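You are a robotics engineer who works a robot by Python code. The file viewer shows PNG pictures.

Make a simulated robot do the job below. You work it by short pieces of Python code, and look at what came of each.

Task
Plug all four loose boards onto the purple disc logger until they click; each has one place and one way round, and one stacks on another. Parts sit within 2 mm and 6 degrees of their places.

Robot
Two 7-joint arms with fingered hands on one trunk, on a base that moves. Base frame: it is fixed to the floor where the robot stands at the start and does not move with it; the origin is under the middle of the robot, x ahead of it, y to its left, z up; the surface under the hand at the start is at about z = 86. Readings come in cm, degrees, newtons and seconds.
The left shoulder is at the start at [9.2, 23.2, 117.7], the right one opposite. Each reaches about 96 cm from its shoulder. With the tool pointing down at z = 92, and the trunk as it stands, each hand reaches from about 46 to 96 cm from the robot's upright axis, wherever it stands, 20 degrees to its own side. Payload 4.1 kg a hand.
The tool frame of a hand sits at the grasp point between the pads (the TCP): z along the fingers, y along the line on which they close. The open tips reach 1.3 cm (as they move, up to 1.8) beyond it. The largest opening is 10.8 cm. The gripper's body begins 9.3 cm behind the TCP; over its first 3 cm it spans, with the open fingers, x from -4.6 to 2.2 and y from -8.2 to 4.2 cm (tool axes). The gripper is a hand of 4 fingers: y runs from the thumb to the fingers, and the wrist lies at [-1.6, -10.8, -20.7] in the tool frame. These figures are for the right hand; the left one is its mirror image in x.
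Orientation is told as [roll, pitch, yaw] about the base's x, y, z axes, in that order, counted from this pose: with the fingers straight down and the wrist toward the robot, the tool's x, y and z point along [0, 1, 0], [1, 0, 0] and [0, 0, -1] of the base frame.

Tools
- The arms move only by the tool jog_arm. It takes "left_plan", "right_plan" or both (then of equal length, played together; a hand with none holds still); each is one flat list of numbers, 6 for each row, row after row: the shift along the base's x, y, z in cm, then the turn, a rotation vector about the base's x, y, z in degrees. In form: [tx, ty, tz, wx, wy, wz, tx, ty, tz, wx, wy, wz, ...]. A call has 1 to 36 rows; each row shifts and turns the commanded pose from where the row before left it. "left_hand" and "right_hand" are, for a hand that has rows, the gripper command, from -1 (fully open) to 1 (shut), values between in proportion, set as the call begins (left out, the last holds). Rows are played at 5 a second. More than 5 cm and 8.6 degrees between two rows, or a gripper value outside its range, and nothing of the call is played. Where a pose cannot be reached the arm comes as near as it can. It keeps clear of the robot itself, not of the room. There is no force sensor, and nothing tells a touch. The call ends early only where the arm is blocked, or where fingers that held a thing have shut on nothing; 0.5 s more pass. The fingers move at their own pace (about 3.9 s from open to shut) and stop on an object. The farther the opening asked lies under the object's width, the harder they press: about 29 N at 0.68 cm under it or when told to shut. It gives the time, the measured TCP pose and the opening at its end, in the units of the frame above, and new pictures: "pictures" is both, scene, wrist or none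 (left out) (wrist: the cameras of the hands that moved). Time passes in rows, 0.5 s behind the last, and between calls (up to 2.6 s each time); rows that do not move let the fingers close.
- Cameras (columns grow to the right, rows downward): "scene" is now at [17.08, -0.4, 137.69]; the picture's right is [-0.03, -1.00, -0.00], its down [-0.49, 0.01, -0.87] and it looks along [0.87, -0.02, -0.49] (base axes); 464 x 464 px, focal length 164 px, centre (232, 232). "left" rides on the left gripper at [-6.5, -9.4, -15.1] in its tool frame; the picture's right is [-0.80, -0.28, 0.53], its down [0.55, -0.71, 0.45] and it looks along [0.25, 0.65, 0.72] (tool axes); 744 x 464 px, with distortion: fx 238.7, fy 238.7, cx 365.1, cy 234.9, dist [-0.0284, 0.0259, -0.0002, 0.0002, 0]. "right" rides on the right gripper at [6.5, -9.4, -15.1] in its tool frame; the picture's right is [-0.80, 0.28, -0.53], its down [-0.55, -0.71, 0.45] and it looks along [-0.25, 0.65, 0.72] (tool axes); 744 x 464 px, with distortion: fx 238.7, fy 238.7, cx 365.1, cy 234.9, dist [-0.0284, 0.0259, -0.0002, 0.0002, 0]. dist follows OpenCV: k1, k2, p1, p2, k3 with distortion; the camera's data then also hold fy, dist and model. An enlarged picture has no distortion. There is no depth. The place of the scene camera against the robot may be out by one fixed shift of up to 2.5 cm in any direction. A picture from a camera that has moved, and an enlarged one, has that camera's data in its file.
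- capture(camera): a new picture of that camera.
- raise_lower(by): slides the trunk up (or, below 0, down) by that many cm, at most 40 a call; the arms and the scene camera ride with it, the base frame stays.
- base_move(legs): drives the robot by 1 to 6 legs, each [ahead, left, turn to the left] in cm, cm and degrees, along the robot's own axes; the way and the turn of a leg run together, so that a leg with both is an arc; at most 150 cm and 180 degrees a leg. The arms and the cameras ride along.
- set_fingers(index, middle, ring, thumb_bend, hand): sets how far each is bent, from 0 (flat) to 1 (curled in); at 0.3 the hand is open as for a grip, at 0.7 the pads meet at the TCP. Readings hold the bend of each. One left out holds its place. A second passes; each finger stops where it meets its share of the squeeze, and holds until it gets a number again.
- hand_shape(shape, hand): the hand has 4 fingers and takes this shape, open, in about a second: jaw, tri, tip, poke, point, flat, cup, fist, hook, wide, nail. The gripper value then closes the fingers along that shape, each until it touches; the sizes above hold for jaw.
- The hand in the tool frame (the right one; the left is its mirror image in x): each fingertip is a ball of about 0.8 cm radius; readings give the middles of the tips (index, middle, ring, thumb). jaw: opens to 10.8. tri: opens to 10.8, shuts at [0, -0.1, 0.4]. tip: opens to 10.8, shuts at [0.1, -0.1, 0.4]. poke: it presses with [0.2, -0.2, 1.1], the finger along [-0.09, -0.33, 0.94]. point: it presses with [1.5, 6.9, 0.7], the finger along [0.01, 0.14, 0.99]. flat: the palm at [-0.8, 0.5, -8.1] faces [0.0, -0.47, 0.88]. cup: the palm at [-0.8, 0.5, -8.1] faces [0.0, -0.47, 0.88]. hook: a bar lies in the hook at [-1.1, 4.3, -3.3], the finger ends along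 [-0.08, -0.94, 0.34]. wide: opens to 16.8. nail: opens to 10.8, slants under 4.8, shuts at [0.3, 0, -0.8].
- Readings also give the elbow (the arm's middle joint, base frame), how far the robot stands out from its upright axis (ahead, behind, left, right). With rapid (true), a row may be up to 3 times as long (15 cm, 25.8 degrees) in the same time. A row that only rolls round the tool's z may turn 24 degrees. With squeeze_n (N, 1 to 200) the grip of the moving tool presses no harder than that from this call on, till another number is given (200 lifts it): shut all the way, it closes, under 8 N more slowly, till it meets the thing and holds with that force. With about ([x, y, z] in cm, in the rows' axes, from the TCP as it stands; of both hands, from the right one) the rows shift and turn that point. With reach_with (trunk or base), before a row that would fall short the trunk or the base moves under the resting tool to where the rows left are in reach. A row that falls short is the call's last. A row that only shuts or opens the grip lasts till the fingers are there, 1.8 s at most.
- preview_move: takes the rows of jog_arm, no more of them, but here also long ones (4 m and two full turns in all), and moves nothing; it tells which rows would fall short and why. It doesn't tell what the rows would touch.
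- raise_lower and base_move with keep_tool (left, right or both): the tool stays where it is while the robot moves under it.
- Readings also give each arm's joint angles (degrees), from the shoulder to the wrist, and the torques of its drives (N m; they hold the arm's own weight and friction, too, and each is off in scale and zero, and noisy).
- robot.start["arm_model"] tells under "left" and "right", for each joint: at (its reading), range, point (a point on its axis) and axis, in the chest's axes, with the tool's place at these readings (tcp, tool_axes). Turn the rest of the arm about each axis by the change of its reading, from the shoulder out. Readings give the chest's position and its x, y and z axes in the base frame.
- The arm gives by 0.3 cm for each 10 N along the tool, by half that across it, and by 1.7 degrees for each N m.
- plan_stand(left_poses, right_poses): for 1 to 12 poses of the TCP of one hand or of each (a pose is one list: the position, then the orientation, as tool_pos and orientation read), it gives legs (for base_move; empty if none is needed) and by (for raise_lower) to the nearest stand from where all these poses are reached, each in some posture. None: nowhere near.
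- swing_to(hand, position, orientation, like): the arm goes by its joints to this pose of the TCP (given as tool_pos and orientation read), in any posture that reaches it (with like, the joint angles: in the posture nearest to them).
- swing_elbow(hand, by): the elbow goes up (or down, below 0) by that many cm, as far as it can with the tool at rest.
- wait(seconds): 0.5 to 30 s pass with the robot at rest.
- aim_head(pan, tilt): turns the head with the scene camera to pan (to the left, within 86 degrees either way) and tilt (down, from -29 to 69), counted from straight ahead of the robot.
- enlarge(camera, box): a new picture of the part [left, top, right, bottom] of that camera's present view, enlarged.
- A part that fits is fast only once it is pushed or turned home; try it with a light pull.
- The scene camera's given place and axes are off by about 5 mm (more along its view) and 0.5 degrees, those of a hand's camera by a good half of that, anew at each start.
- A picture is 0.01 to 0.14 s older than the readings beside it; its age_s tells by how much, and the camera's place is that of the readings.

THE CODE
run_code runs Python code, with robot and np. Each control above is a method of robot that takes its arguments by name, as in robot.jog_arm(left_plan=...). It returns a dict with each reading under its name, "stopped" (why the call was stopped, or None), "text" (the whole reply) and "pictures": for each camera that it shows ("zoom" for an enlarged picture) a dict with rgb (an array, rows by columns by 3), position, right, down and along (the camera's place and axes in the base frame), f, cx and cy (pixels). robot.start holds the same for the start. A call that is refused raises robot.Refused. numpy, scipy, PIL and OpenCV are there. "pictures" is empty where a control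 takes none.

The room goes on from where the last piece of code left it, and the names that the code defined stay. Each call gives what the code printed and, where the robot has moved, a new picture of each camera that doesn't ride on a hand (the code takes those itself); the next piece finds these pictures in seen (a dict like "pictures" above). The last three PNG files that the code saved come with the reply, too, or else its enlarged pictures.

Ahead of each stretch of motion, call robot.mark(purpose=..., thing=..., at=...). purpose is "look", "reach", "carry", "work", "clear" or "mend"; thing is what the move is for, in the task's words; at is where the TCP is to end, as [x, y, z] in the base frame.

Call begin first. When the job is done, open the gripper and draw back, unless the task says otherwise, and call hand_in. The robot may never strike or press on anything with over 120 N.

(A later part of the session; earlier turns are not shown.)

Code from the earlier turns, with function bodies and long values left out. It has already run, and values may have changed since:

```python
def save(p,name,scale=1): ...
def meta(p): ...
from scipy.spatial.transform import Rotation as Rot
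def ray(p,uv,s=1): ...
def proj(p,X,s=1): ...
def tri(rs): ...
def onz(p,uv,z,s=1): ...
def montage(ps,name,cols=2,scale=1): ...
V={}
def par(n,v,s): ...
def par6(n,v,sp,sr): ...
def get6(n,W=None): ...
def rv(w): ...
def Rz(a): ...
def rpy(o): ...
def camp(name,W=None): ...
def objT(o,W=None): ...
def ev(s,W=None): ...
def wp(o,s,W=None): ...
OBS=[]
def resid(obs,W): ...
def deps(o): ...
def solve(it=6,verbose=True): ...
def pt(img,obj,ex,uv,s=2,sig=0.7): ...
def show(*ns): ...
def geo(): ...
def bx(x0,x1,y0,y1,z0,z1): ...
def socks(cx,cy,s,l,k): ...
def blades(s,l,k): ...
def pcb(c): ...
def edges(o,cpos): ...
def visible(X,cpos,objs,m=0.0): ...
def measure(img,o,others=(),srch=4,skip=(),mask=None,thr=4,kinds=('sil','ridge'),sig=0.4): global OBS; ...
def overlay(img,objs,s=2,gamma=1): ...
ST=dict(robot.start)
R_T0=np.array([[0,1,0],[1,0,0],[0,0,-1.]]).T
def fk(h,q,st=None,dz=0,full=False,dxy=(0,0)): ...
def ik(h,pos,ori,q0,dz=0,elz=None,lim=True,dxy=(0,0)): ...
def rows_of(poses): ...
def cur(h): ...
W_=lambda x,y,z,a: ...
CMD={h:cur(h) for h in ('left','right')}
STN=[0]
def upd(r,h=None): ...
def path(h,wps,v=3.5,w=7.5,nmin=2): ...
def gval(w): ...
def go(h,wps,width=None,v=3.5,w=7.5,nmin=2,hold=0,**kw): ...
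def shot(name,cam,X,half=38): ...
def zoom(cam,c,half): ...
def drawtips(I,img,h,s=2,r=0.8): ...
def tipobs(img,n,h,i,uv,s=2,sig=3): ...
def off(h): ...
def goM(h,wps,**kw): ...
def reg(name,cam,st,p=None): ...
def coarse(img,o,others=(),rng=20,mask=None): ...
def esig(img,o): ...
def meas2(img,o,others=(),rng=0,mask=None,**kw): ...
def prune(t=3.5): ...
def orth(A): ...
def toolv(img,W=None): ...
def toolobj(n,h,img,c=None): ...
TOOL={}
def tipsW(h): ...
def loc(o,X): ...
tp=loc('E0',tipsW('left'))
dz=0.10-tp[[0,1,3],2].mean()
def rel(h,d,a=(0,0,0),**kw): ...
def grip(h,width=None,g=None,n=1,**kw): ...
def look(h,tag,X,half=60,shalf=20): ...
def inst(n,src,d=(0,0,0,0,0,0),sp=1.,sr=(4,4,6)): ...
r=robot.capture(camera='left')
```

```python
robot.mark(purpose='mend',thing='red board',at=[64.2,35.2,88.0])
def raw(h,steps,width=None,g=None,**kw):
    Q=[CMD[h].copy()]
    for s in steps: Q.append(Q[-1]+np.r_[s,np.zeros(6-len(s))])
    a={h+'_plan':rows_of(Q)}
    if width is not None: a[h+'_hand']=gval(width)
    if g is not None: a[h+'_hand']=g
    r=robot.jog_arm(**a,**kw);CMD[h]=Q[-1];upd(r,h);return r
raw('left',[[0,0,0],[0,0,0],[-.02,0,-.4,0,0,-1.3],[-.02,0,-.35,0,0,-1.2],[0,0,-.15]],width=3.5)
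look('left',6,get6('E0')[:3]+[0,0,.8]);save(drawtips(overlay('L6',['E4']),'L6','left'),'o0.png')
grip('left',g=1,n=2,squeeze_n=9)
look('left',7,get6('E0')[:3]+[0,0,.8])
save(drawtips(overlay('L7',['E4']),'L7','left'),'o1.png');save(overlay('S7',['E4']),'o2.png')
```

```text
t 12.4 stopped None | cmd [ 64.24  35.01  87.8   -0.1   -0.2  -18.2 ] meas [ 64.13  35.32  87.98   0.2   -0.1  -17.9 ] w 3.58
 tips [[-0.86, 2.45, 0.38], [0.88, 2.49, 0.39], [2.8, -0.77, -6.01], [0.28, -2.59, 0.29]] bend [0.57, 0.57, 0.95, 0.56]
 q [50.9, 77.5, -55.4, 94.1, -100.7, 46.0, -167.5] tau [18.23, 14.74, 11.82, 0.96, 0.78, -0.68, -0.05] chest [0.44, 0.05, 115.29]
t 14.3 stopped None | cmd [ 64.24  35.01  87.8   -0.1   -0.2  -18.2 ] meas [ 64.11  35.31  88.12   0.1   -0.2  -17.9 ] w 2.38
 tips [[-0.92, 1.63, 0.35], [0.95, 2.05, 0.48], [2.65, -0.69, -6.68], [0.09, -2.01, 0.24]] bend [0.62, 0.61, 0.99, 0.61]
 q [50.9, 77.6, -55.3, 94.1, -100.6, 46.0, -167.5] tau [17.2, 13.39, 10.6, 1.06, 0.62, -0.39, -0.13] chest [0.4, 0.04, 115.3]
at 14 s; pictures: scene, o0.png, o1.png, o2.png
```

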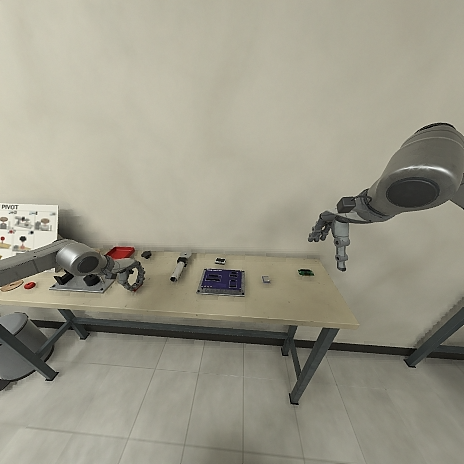

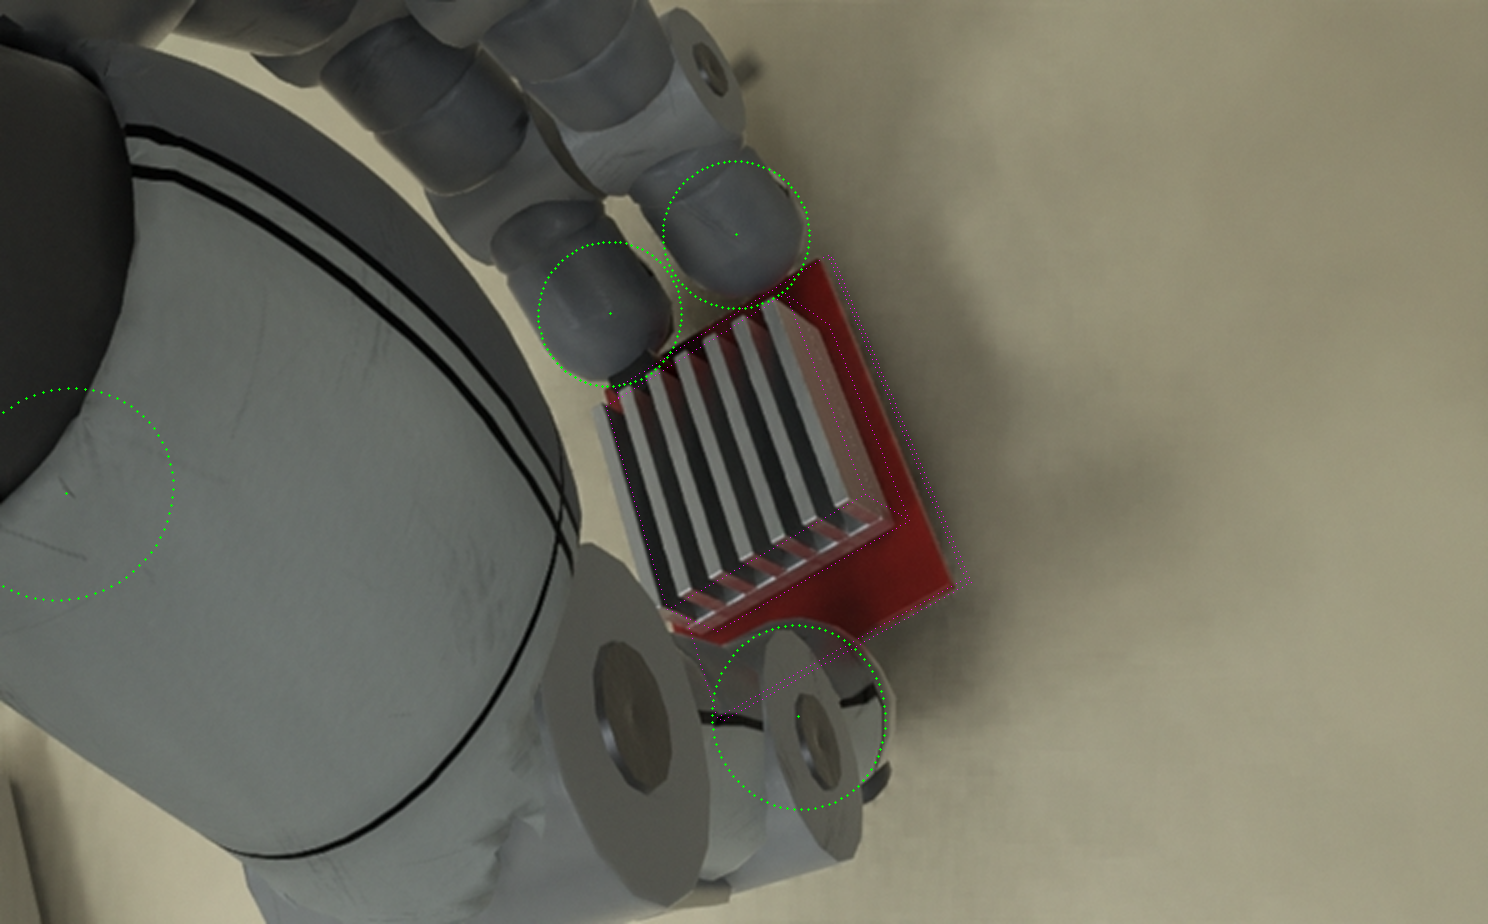

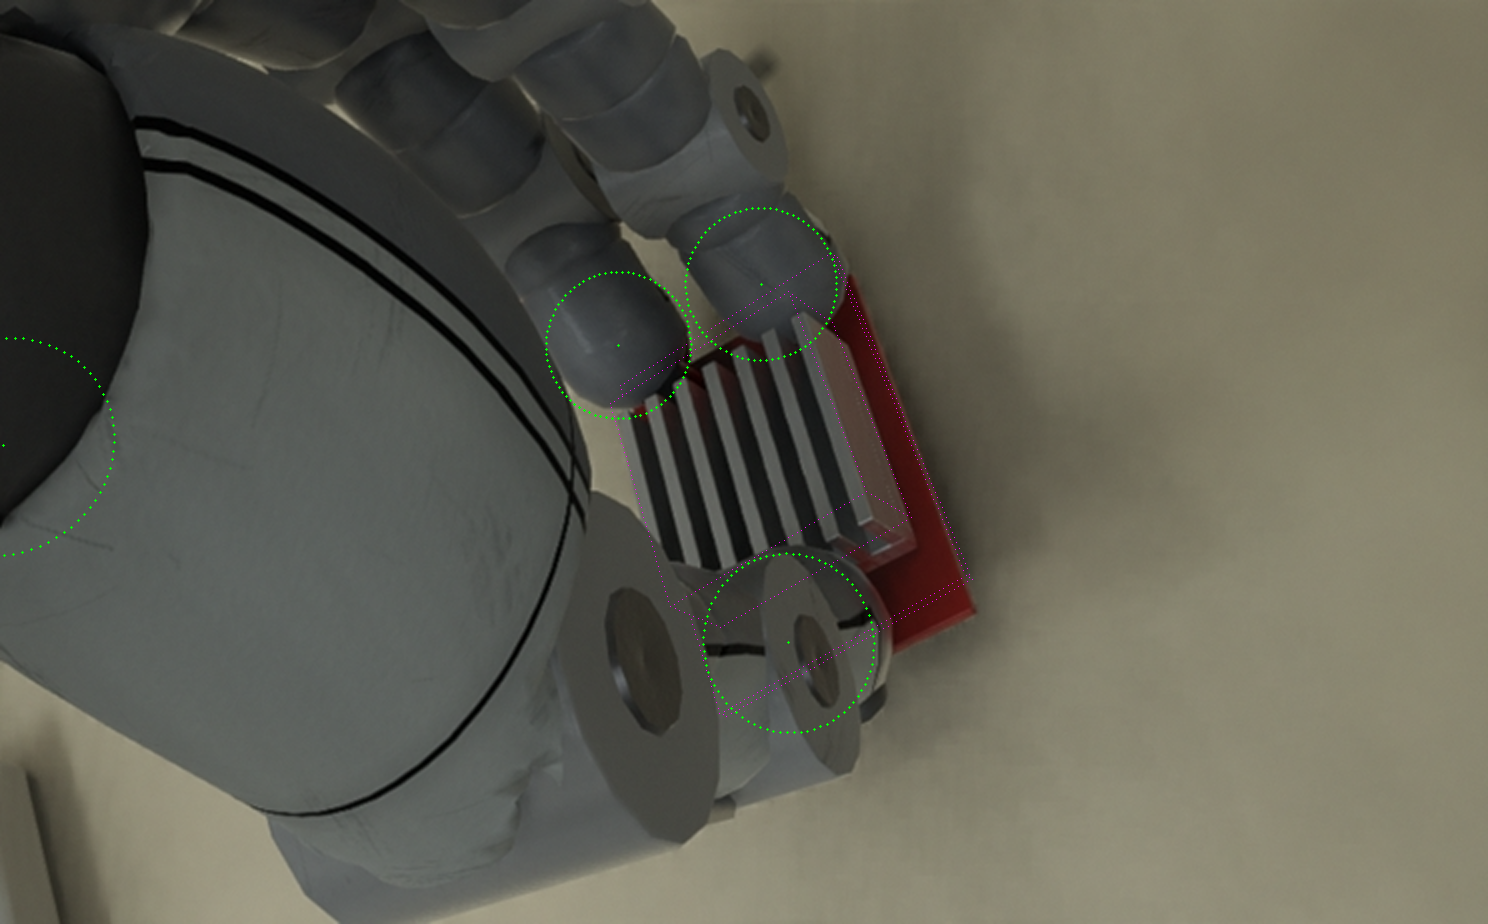

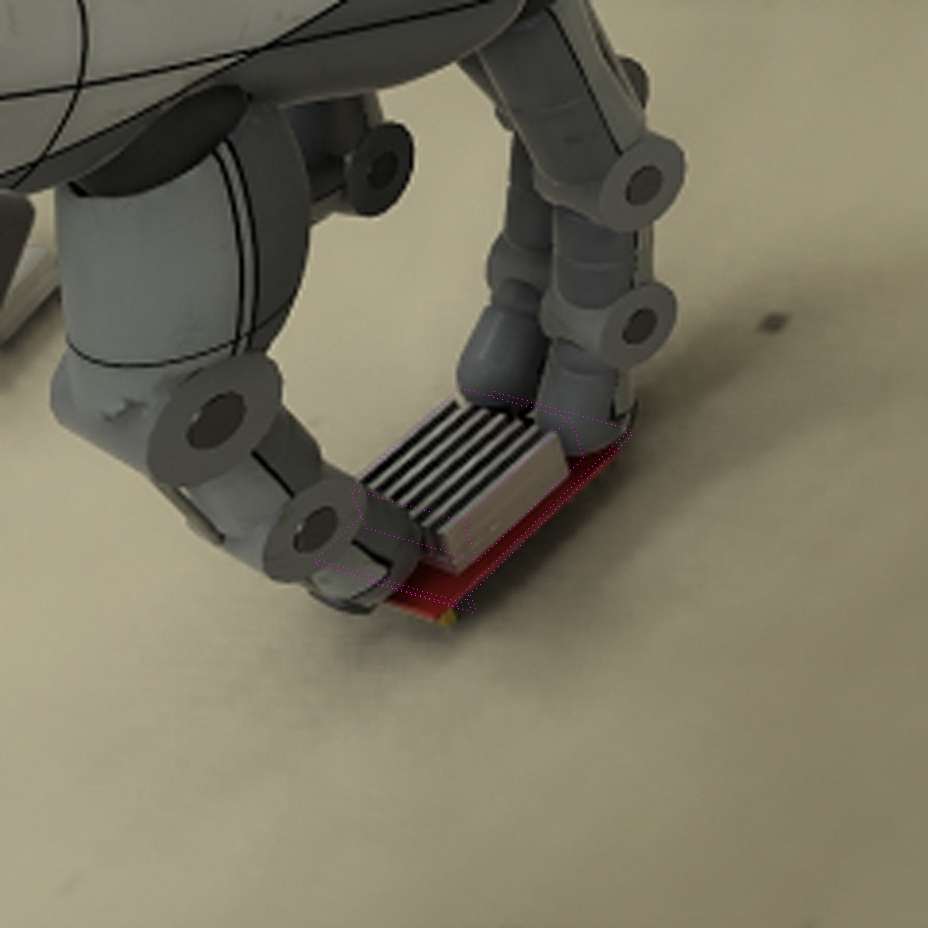

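```python
robot.mark(purpose='carry',thing='red board',at=[63.7,-3.8,90.1])
raw('left',[[0,0,.15],[0,0,.25],[0,0,.5],[0,0,.6]])
look('left',8,get6('E0')[:3]+[0,0,1.8])
inst('E8','E4',(-.33,.1,1.4,0,0,-2))
save(drawtips(overlay('L8',['E8']),'L8','left'),'o1.png');save(overlay('S8',['E8']),'o2.png')
```

```text
t 15.6 stopped None | cmd [ 64.24  35.01  89.3   -0.1   -0.2  -18.2 ] meas [ 64.15  35.18  89.36   0.1   -0.1  -17.9 ] w 2.37
 tips [[-0.92, 1.63, 0.35], [0.95, 2.05, 0.48], [2.66, -0.38, -7.05], [0.09, -2.01, 0.24]] bend [0.62, 0.6, 1.0, 0.61]
 q [51.8, 78.3, -54.8, 94.5, -99.7, 47.3, -167.6] tau [19.57, 14.28, 12.24, 1.01, 0.86, -0.56, -0.1] chest [0.44, 0.05, 115.29]
at 16 s; pictures: scene, o1.png, o2.png
```

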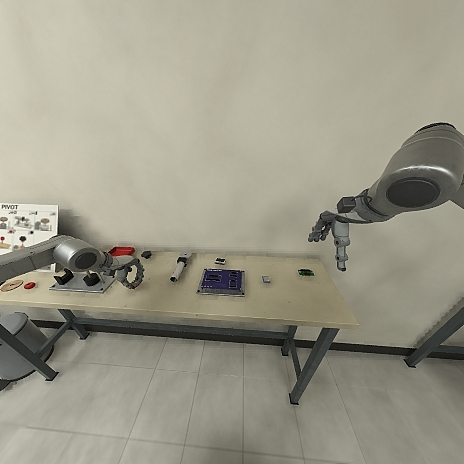

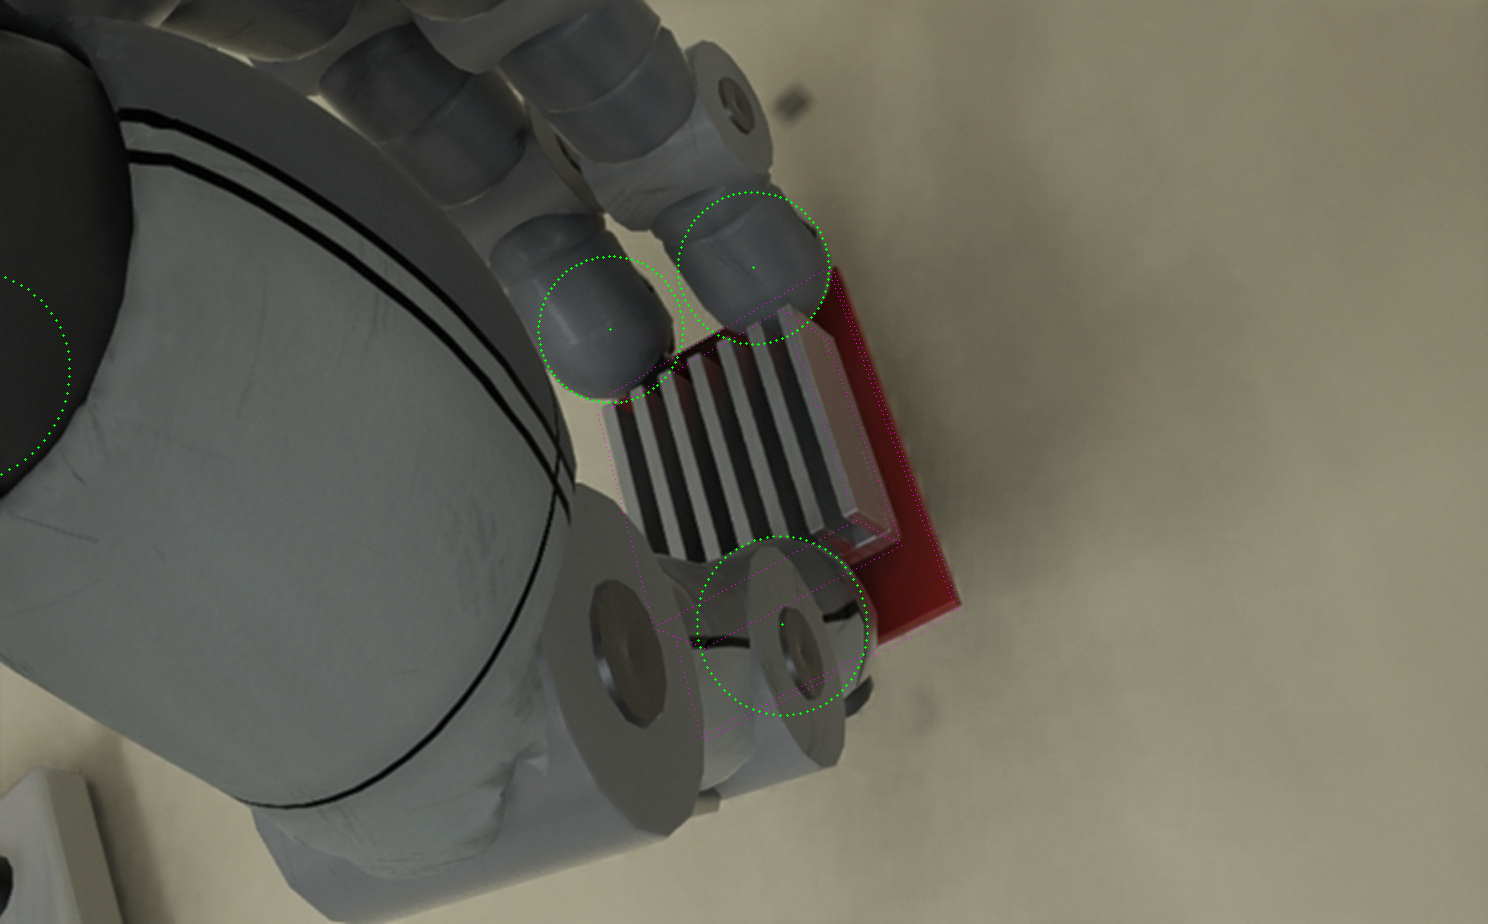

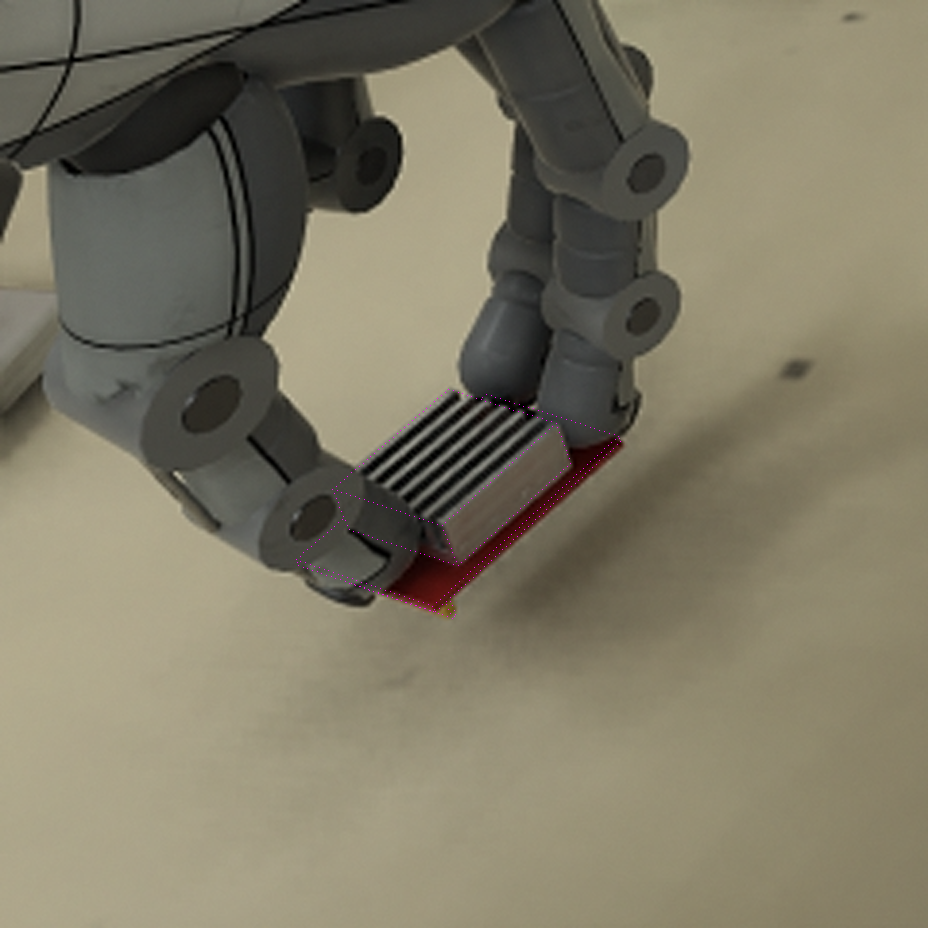

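```python
OCC=[]
def handspheres(h):
    tp=np.array(ST[h+'_fingertips']);sx=1 if h=='left' else -1;S=[]
    ch=[[(tp[3],.85),(tp[3]+[0,-1.3,-1.9],1.25),(np.array([.6*sx,tp[3][1]*.55-3.2,-4.8]),1.8),(np.array([.8*sx,-3.6,-9]),2.5),(np.array([1.4*sx,-5,-14]),4.5),(np.array([1.6*sx,-10.8,-20.7]),5)]]
    for i in range(3):
        if tp[i][2]>-2.5: ch.append([(tp[i],.8),(tp[i]+[0,.8,-1.6],1.0),(np.array([tp[i][0],tp[i][1]*.6+2.3,-4]),1.1),(np.array([tp[i][0],3,-8.5]),1.3)])
    for c in ch:
        for (a,ra),(b,rb) in zip(c[:-1],c[1:]):
            for t in np.linspace(0,1,5): S.append((wp(TOOL[h],R_T0@(a+t*(b-a))),ra+t*(rb-ra)))
    return S
_vis0=visible
def visible(X,cpos,objs,m=0.0):
    ok=_vis0(X,cpos,objs,m)
    D=cpos-X;Ln=np.linalg.norm(D,axis=1);D/=Ln[:,None]
    for c,r in OCC:
        t=np.clip(((c-X)*D).sum(1),0,Ln);ok&=np.linalg.norm(X+t[:,None]*D-c,axis=1)>r
    return ok
def fit(o,imgs,h=None,rng=12,others=(),withM=()):
    for rep in range(3):
        OCC[:]=handspheres(h) if h else []
        out=[]
        for im in withM: out.append(meas2(im,'M',[o,*others],rng=rng if rep==0 else 0,srch=3,thr=3))
        if withM and rep==0: solve(verbose=False)
        for im in imgs: out.append(meas2(im,o,['M',*others],rng=rng if rep==0 else 0,srch=3 if rep<2 else 2.5,thr=3))
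        solve(verbose=False)
        if rep==0: print(out)
    prune(3);solve();show(o)
def relpose(o,ref,ex='(0,0,0)'):
    R1,t1=objT(o);R0,_=objT(ref);Rr=R0.T@R1;a=Rot.from_matrix(Rr).as_euler('xyz',degrees=True)
    return np.r_[R0.T@(t1-wp(ref,ex)),a]
def cmd_for(h,o,ref,ex,dz=0,level=True):
    R1,t1=objT(o);R2,_=objT(ref);t2=wp(ref,ex)+[0,0,dz];Rt,tt=objT(TOOL[h])
    dR=R2@R1.T if level else Rz(V[ref+'.5']-V[o+'.5'])
    tn=t2+dR@(tt-t1);a=Rot.from_matrix(dR@rpy(CMD[h][3:])).as_euler('xyz',degrees=True)
    a[2]=CMD[h][5]+(a[2]-CMD[h][5]+180)%360-180
    return np.r_[CMD[h][:3]+tn-tt,a]
fit('E8',['L8','S8'],'left')
print(relpose('E8','T8'),loc('E8',tipsW('left')))
tgt=cmd_for('left','E8','M','(Cx,Cy,sh+th)',1.8);print(tgt)
save(overlay('L8',['E8']),'o1.png')
```

```text
[(8, [2.0, -3.0]), (8, [2.0, 1.0])]
n 472 rms 0.51 bad []
E8 [ 63.88  35.29  88.29  -1.82   1.53 -21.02] +- [0.12 0.09 0.12 0.92 0.53 0.44]

[-0.31 -0.03 -1.06 -2.34  0.84 -3.03] [[ 1.97 -0.81  0.71]
 [ 2.3   1.08  0.66]
 [-0.33  2.35  8.21]
 [-1.72  0.    0.8 ]]
[63.95 -3.9  91.8   2.11 -1.09 -2.5 ]
at 16 s; pictures: o1.png
```

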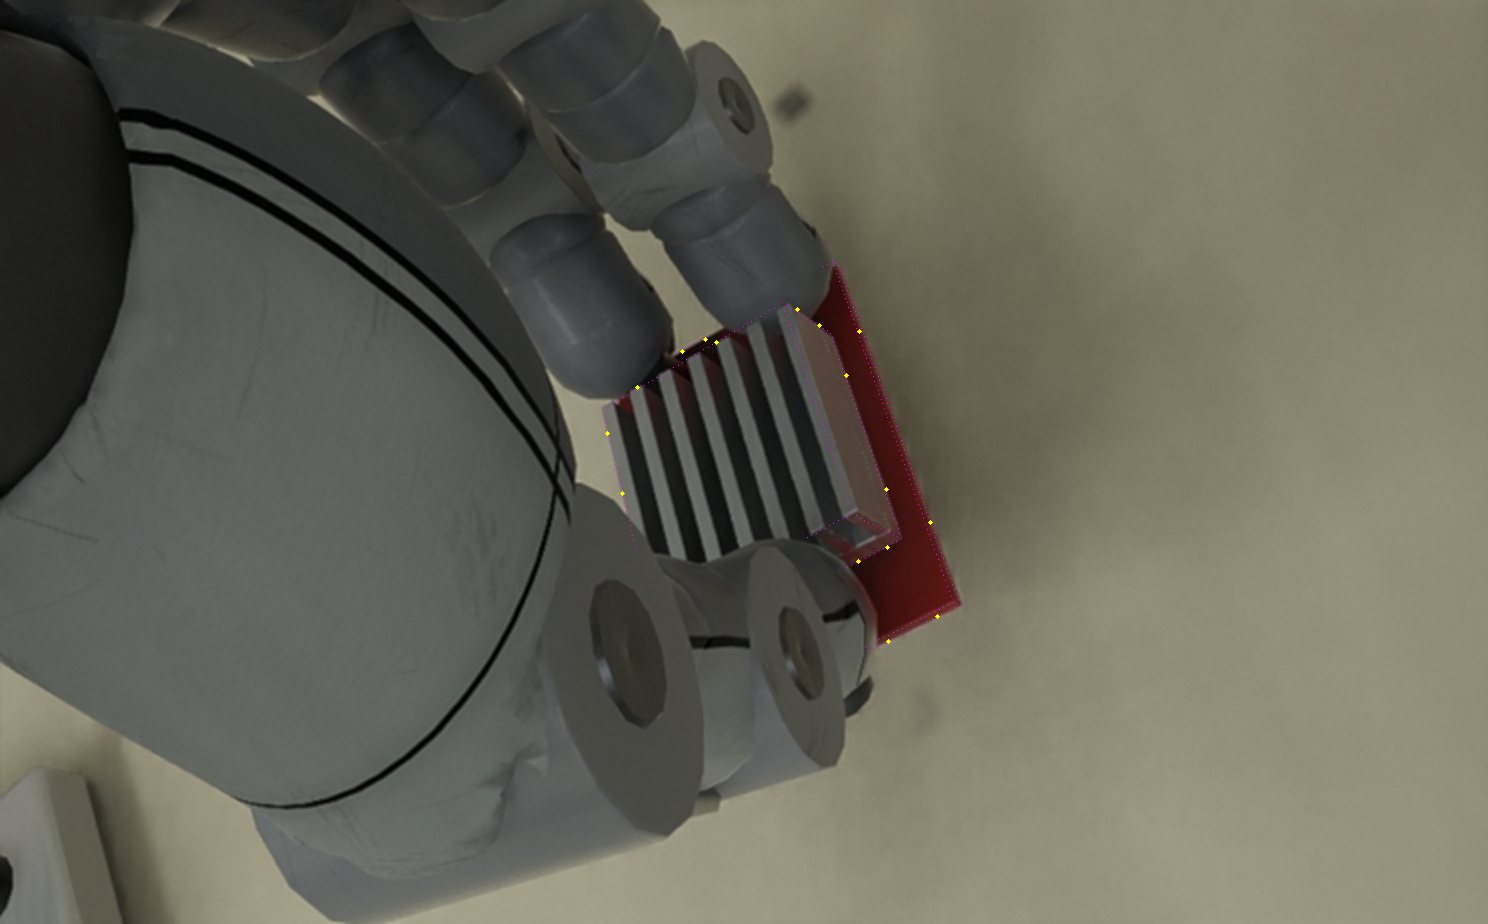

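```python
def carry_inst(n,src,Tsrc,Tnew):
    R1,t1=objT(src);Ra,ta=objT(Tsrc);Rb,tb=objT(Tnew);Rn=Rb@Ra.T@R1;tn=tb+Rb@Ra.T@(t1-ta)
    yaw=np.degrees(np.arctan2(Rn[1,0]-Rn[0,1],Rn[0,0]+Rn[1,1]));w=np.degrees(Rot.from_matrix(Rn@Rz(-yaw)).as_rotvec())
    inst(n,[*tn,w[0],w[1],yaw],sp=.4,sr=2.5)
go('left',[[64.2,31,93.2,0.2,-.3,-16],[64,3,94,1.8,-1,-4],tgt],v=3.2)
X=wp('M','(Cx,Cy,1.6)')
look('left',9,X,55,16);shot('L9M','left',wp('M','(Cx+3,Cy-1,0)'),100);shot('S9M','scene',get6('M')[:3],32);shot('R9','right',X,24);shot('R9M','right',get6('M')[:3],75)
carry_inst('E9','E8','T8','T9')
fit('E9',['L9','S9','R9'],'left',withM=['L9M','S9M','R9M','L9','S9','R9'])
print(relpose('E9','M','(Cx,Cy,sh+th)'),relpose('E9','T9'))
save(overlay('L9',['E9','M']),'o0.png');save(overlay('R9',['E9','M']),'o1.png');save(overlay('S9',['E9','M']),'o2.png')
```

```text
t 19.9 stopped None | cmd [63.95 -3.9  91.8   2.11 -1.09 -2.5 ] meas [63.98 -3.86 91.92  2.3  -1.   -2.9 ] w 2.37
 tips [[-0.92, 1.63, 0.35], [0.95, 2.05, 0.48], [2.66, -0.38, -7.05], [0.09, -2.01, 0.24]] bend [0.62, 0.6, 1.0, 0.61]
 q [78.5, 29.8, -63.6, 93.1, -133.9, 87.6, -108.3] tau [25.72, 6.74, 11.37, 1.78, -0.02, -0.02, -0.09] chest [0.46, -0.11, 115.36]
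[(15, [1.0, -1.0]), (12, [1.0, 0.0]), (13, [0.0, 2.0]), (17, [1.0, -4.0]), (10, [1.0, 1.0]), (21, [0.0, 4.0]), (8, [-3.0, 0.0]), (4, [-5.0, 0.0]), (5, [-2.0, -2.0])]
n 579 rms 0.53 bad []
E9 [63.74 -3.73 90.8   2.74 -0.22 -5.72] +- [0.09 0.07 0.08 0.72 0.42 0.31]

[ 0.15  0.01  1.8   2.75  0.06 -0.43] [-0.29 -0.01 -1.1   0.44  1.02 -2.94]
at 20 s; pictures: scene, o0.png, o1.png, o2.png
```

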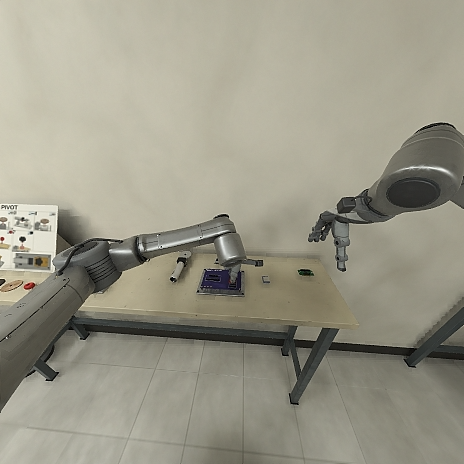

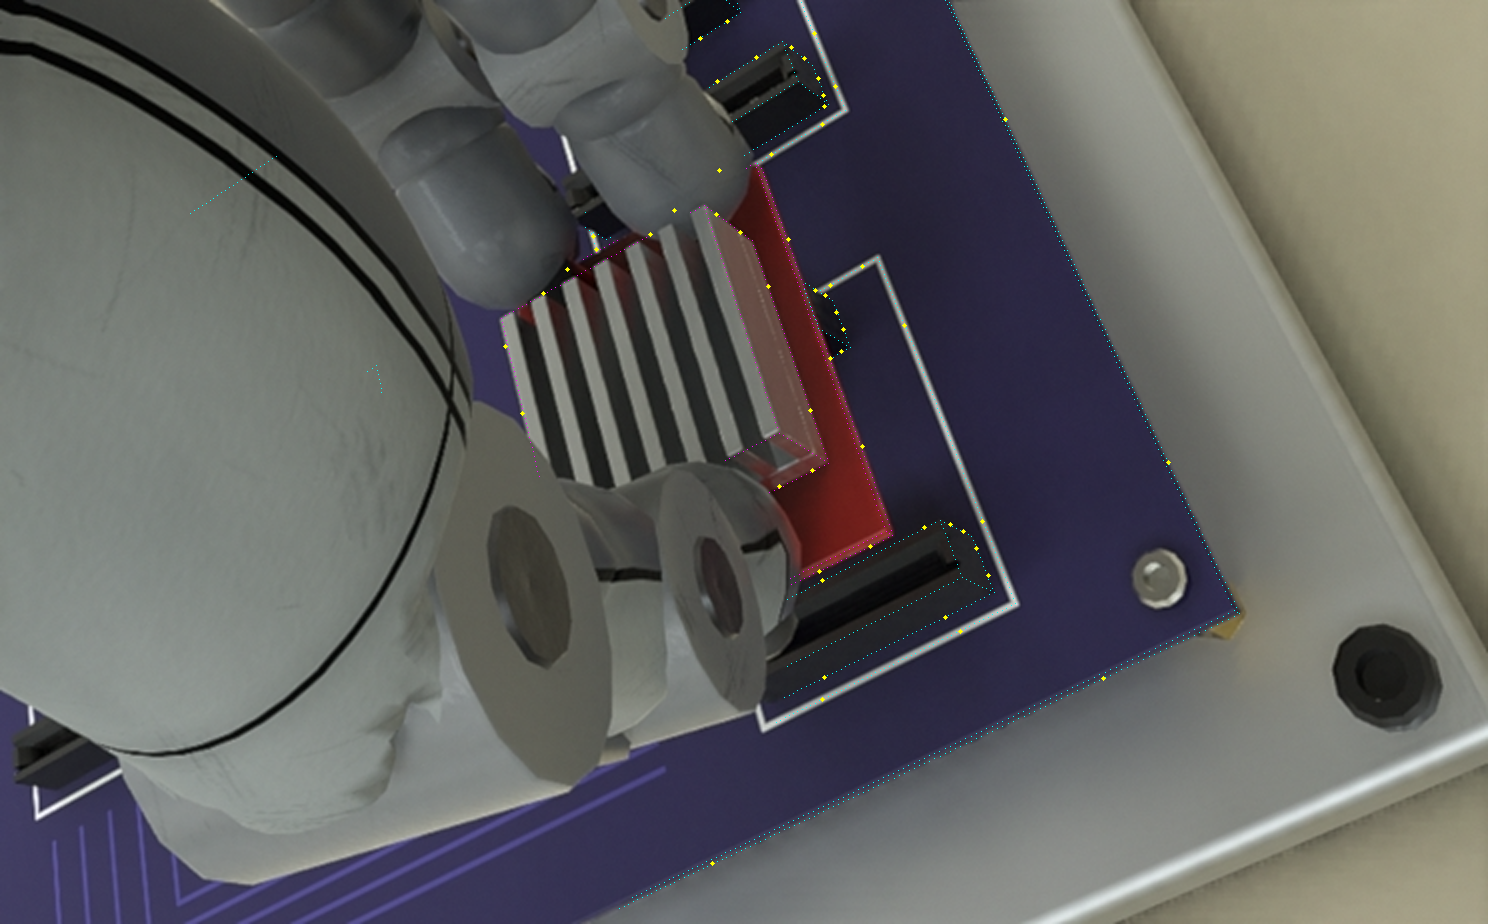

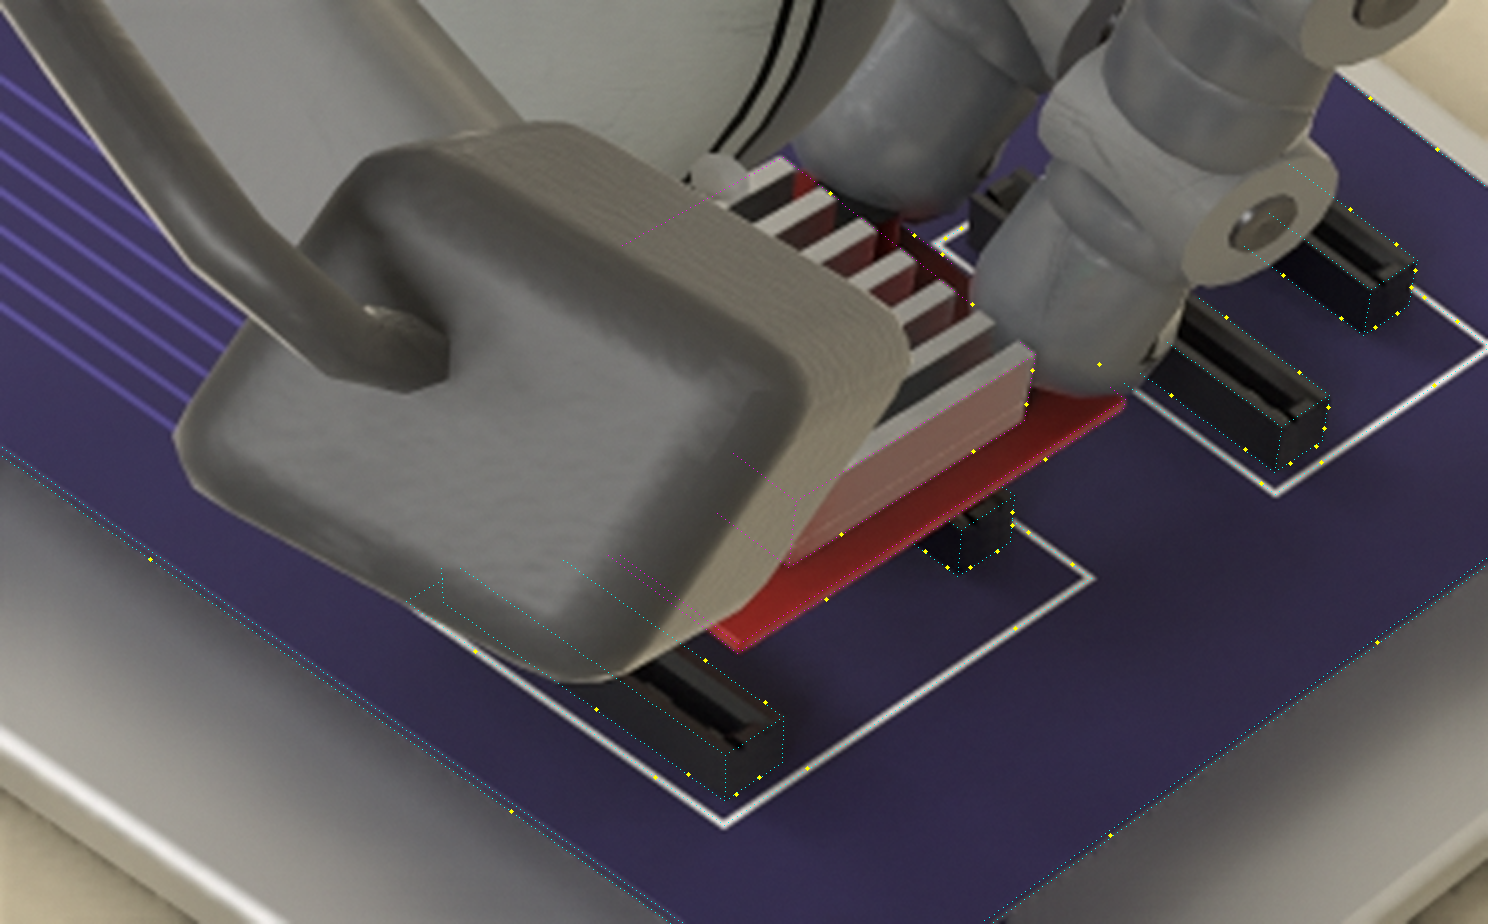

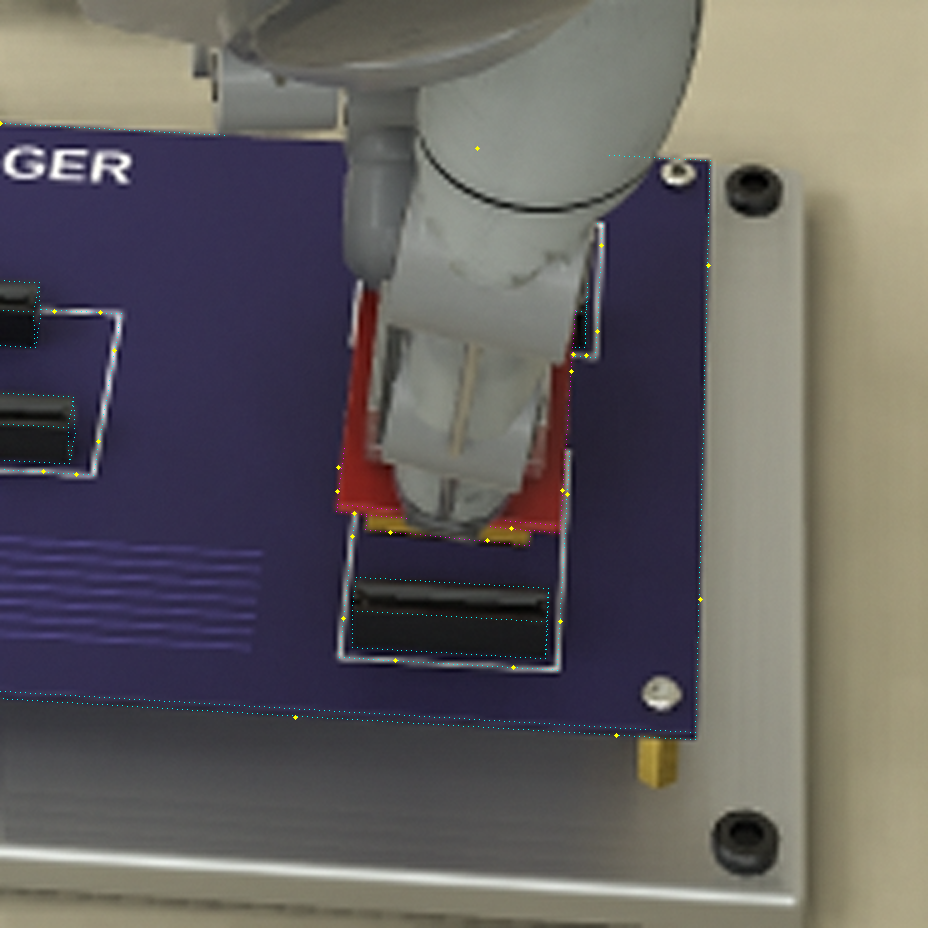

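```python
tgt=cmd_for('left','E9','M','(Cx,Cy,sh+th)',0.88);print(tgt-CMD['left'])
go('left',[tgt],v=.6,w=2)
def survey(h,tag,o,prev,ex,others=(),oh=True,half=55):
    X=wp('M',ex);H=h[0].upper();oc='right' if h=='left' else 'left';O=oc[0].upper()
    look(h,tag,X,half,16);ims=[f'{H}{tag}',f'S{tag}'];wm=[f'{H}{tag}M',f'S{tag}M']
    shot(wm[0],h,(X+get6('M')[:3])/2,100);shot(wm[1],'scene',get6('M')[:3],32)
    if oh: shot(f'{O}{tag}',oc,X,24);shot(f'{O}{tag}M',oc,get6('M')[:3],75);ims.append(f'{O}{tag}');wm.append(f'{O}{tag}M')
    carry_inst(f'{o}{tag}',f'{o}{prev}',f'T{prev}',f'T{tag}')
    fit(f'{o}{tag}',ims,h,withM=wm+ims,others=others)
    print('in hand',relpose(f'{o}{tag}',f'T{tag}'))
    for i,im in enumerate(ims): save(overlay(im,[f'{o}{tag}','M',*others]),f'o{i}.png')
survey('left',10,'E',9,'(Cx,Cy,1.3)');print(relpose('E10','M','(Cx,Cy,sh+th)'));show('bh','th','sh','bw','bcl')
```

```text
[-0.15  0.06 -0.92 -2.75  0.1   0.49]
t 21.2 stopped None | cmd [63.81 -3.84 90.88 -0.64 -0.99 -2.01] meas [63.66 -3.57 90.96 -0.3  -1.   -2.2 ] w 2.37
 tips [[-0.92, 1.63, 0.35], [0.95, 2.05, 0.48], [2.66, -0.38, -7.05], [0.09, -2.01, 0.24]] bend [0.62, 0.6, 1.0, 0.61]
 q [76.7, 30.8, -63.2, 94.3, -134.4, 85.7, -106.8] tau [25.18, 6.59, 11.38, 1.82, 0.01, -0.14, -0.12] chest [0.46, -0.12, 115.36]
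[(15, [4.0, 2.0]), (12, [1.0, 0.0]), (14, [0.0, 2.0]), (15, [7.0, 4.0]), (10, [2.0, -3.0]), (22, [1.0, 2.0]), (8, [-4.0, -6.0]), (4, [-1.0, -4.0]), (8, [4.0, -5.0])]
n 685 rms 0.55 bad []
E10 [63.47 -3.56 89.9   0.64  0.27 -4.92] +- [0.08 0.07 0.08 0.68 0.4  0.29]

in hand [-0.32 -0.01 -1.06  0.87  1.37 -2.69]
[-0.05  0.18  0.89  0.61  0.32  0.46]
bh=0.762(0.023) th=0.138(0.006) sh=0.703(0.005) bw=0.037(0.019) bcl=0.207(0.035)
at 21 s; pictures: scene, o0.png, o1.png, o2.png
```

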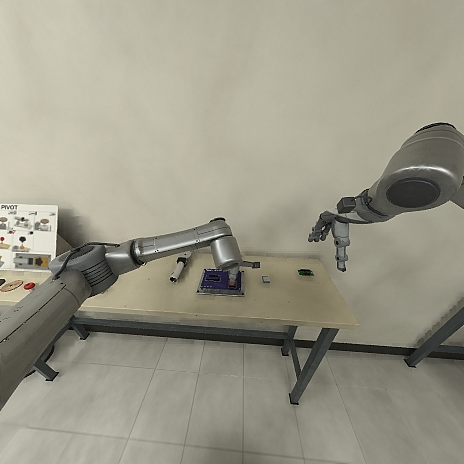

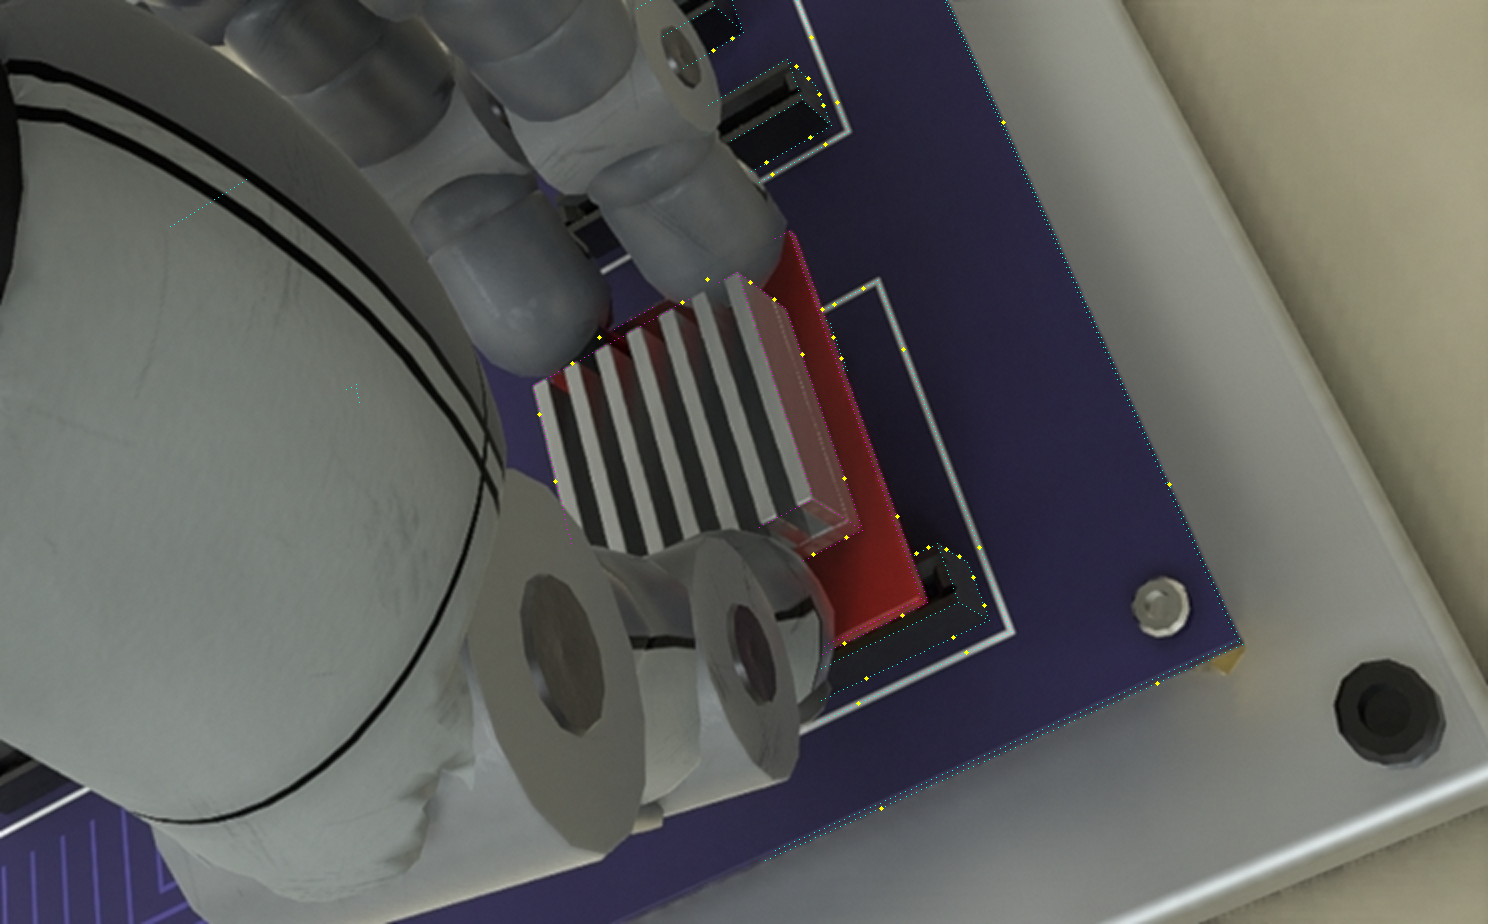

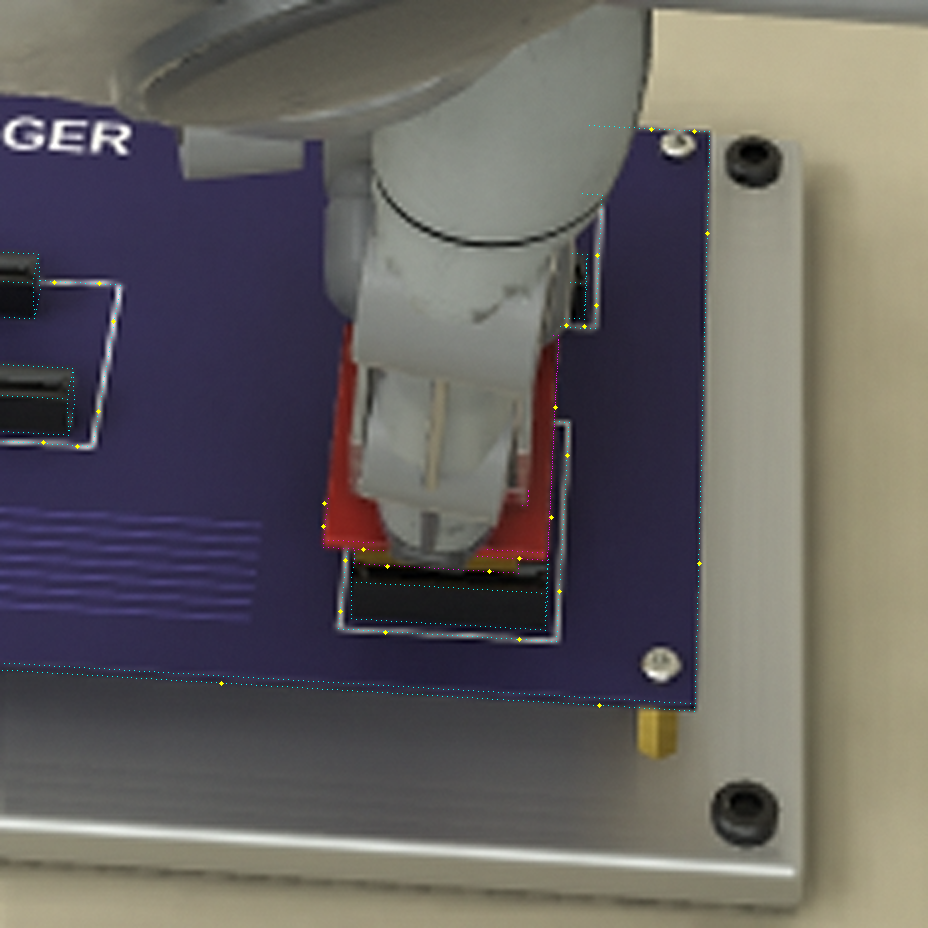

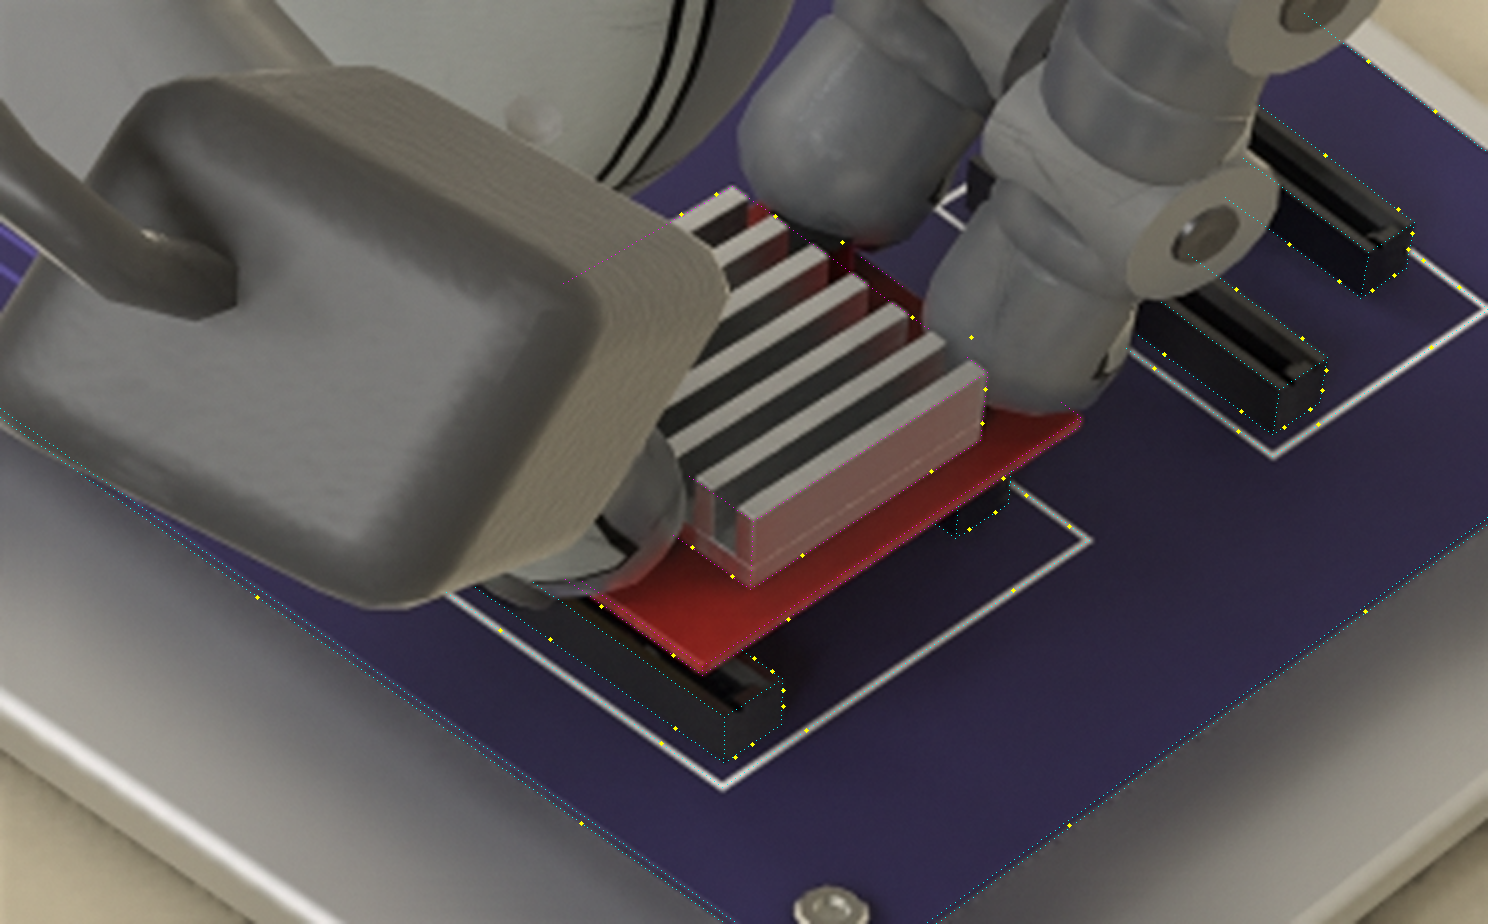

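```python
d=cmd_for('left','E10','M','(Cx,Cy,sh+th)',0.89)-CMD['left'];print(d)
raw('left',[[d[0],d[1],-.04,-.3,-.15,-.3],[0,0,-.08],[0,0,-.15],[0,0,-.15]])
survey('left',11,'E',10,'(Cx,Cy,1.3)');print(relpose('E11','M','(Cx,Cy,sh+th)'))
```

```text
[ 0.03 -0.18  0.   -0.63 -0.29 -0.44]
t 22.5 stopped None | cmd [63.84 -4.02 90.46 -0.94 -1.14 -2.31] meas [63.7  -3.81 90.75 -0.8  -1.   -2.1 ] w 2.42
 tips [[-1.02, 1.85, 0.46], [0.97, 2.21, 0.4], [2.66, -0.38, -7.05], [0.09, -2.01, 0.24]] bend [0.62, 0.6, 1.0, 0.61]
 q [76.5, 30.5, -63.3, 94.1, -134.6, 85.3, -106.5] tau [22.9, 5.27, 9.49, 1.7, 0.4, -0.19, -0.07] chest [0.43, -0.16, 115.4]
[(12, [1.0, 0.0]), (12, [1.0, 0.0]), (12, [0.0, 2.0]), (11, [1.0, -2.0]), (9, [1.0, 1.0]), (20, [-1.0, 0.0]), (8, [-2.0, -4.0]), (3, [-1.0, 0.0]), (8, [4.0, -3.0])]
n 780 rms 0.56 bad []
E11 [63.47 -3.82 89.69  1.1   0.45 -5.27] +- [0.08 0.06 0.08 0.68 0.38 0.27]

in hand [-0.29 -0.03 -1.04  1.74  1.61 -3.05]
[-0.02 -0.06  0.68  1.05  0.55  0.11]
at 22 s; pictures: scene, o0.png, o1.png, o2.png
```

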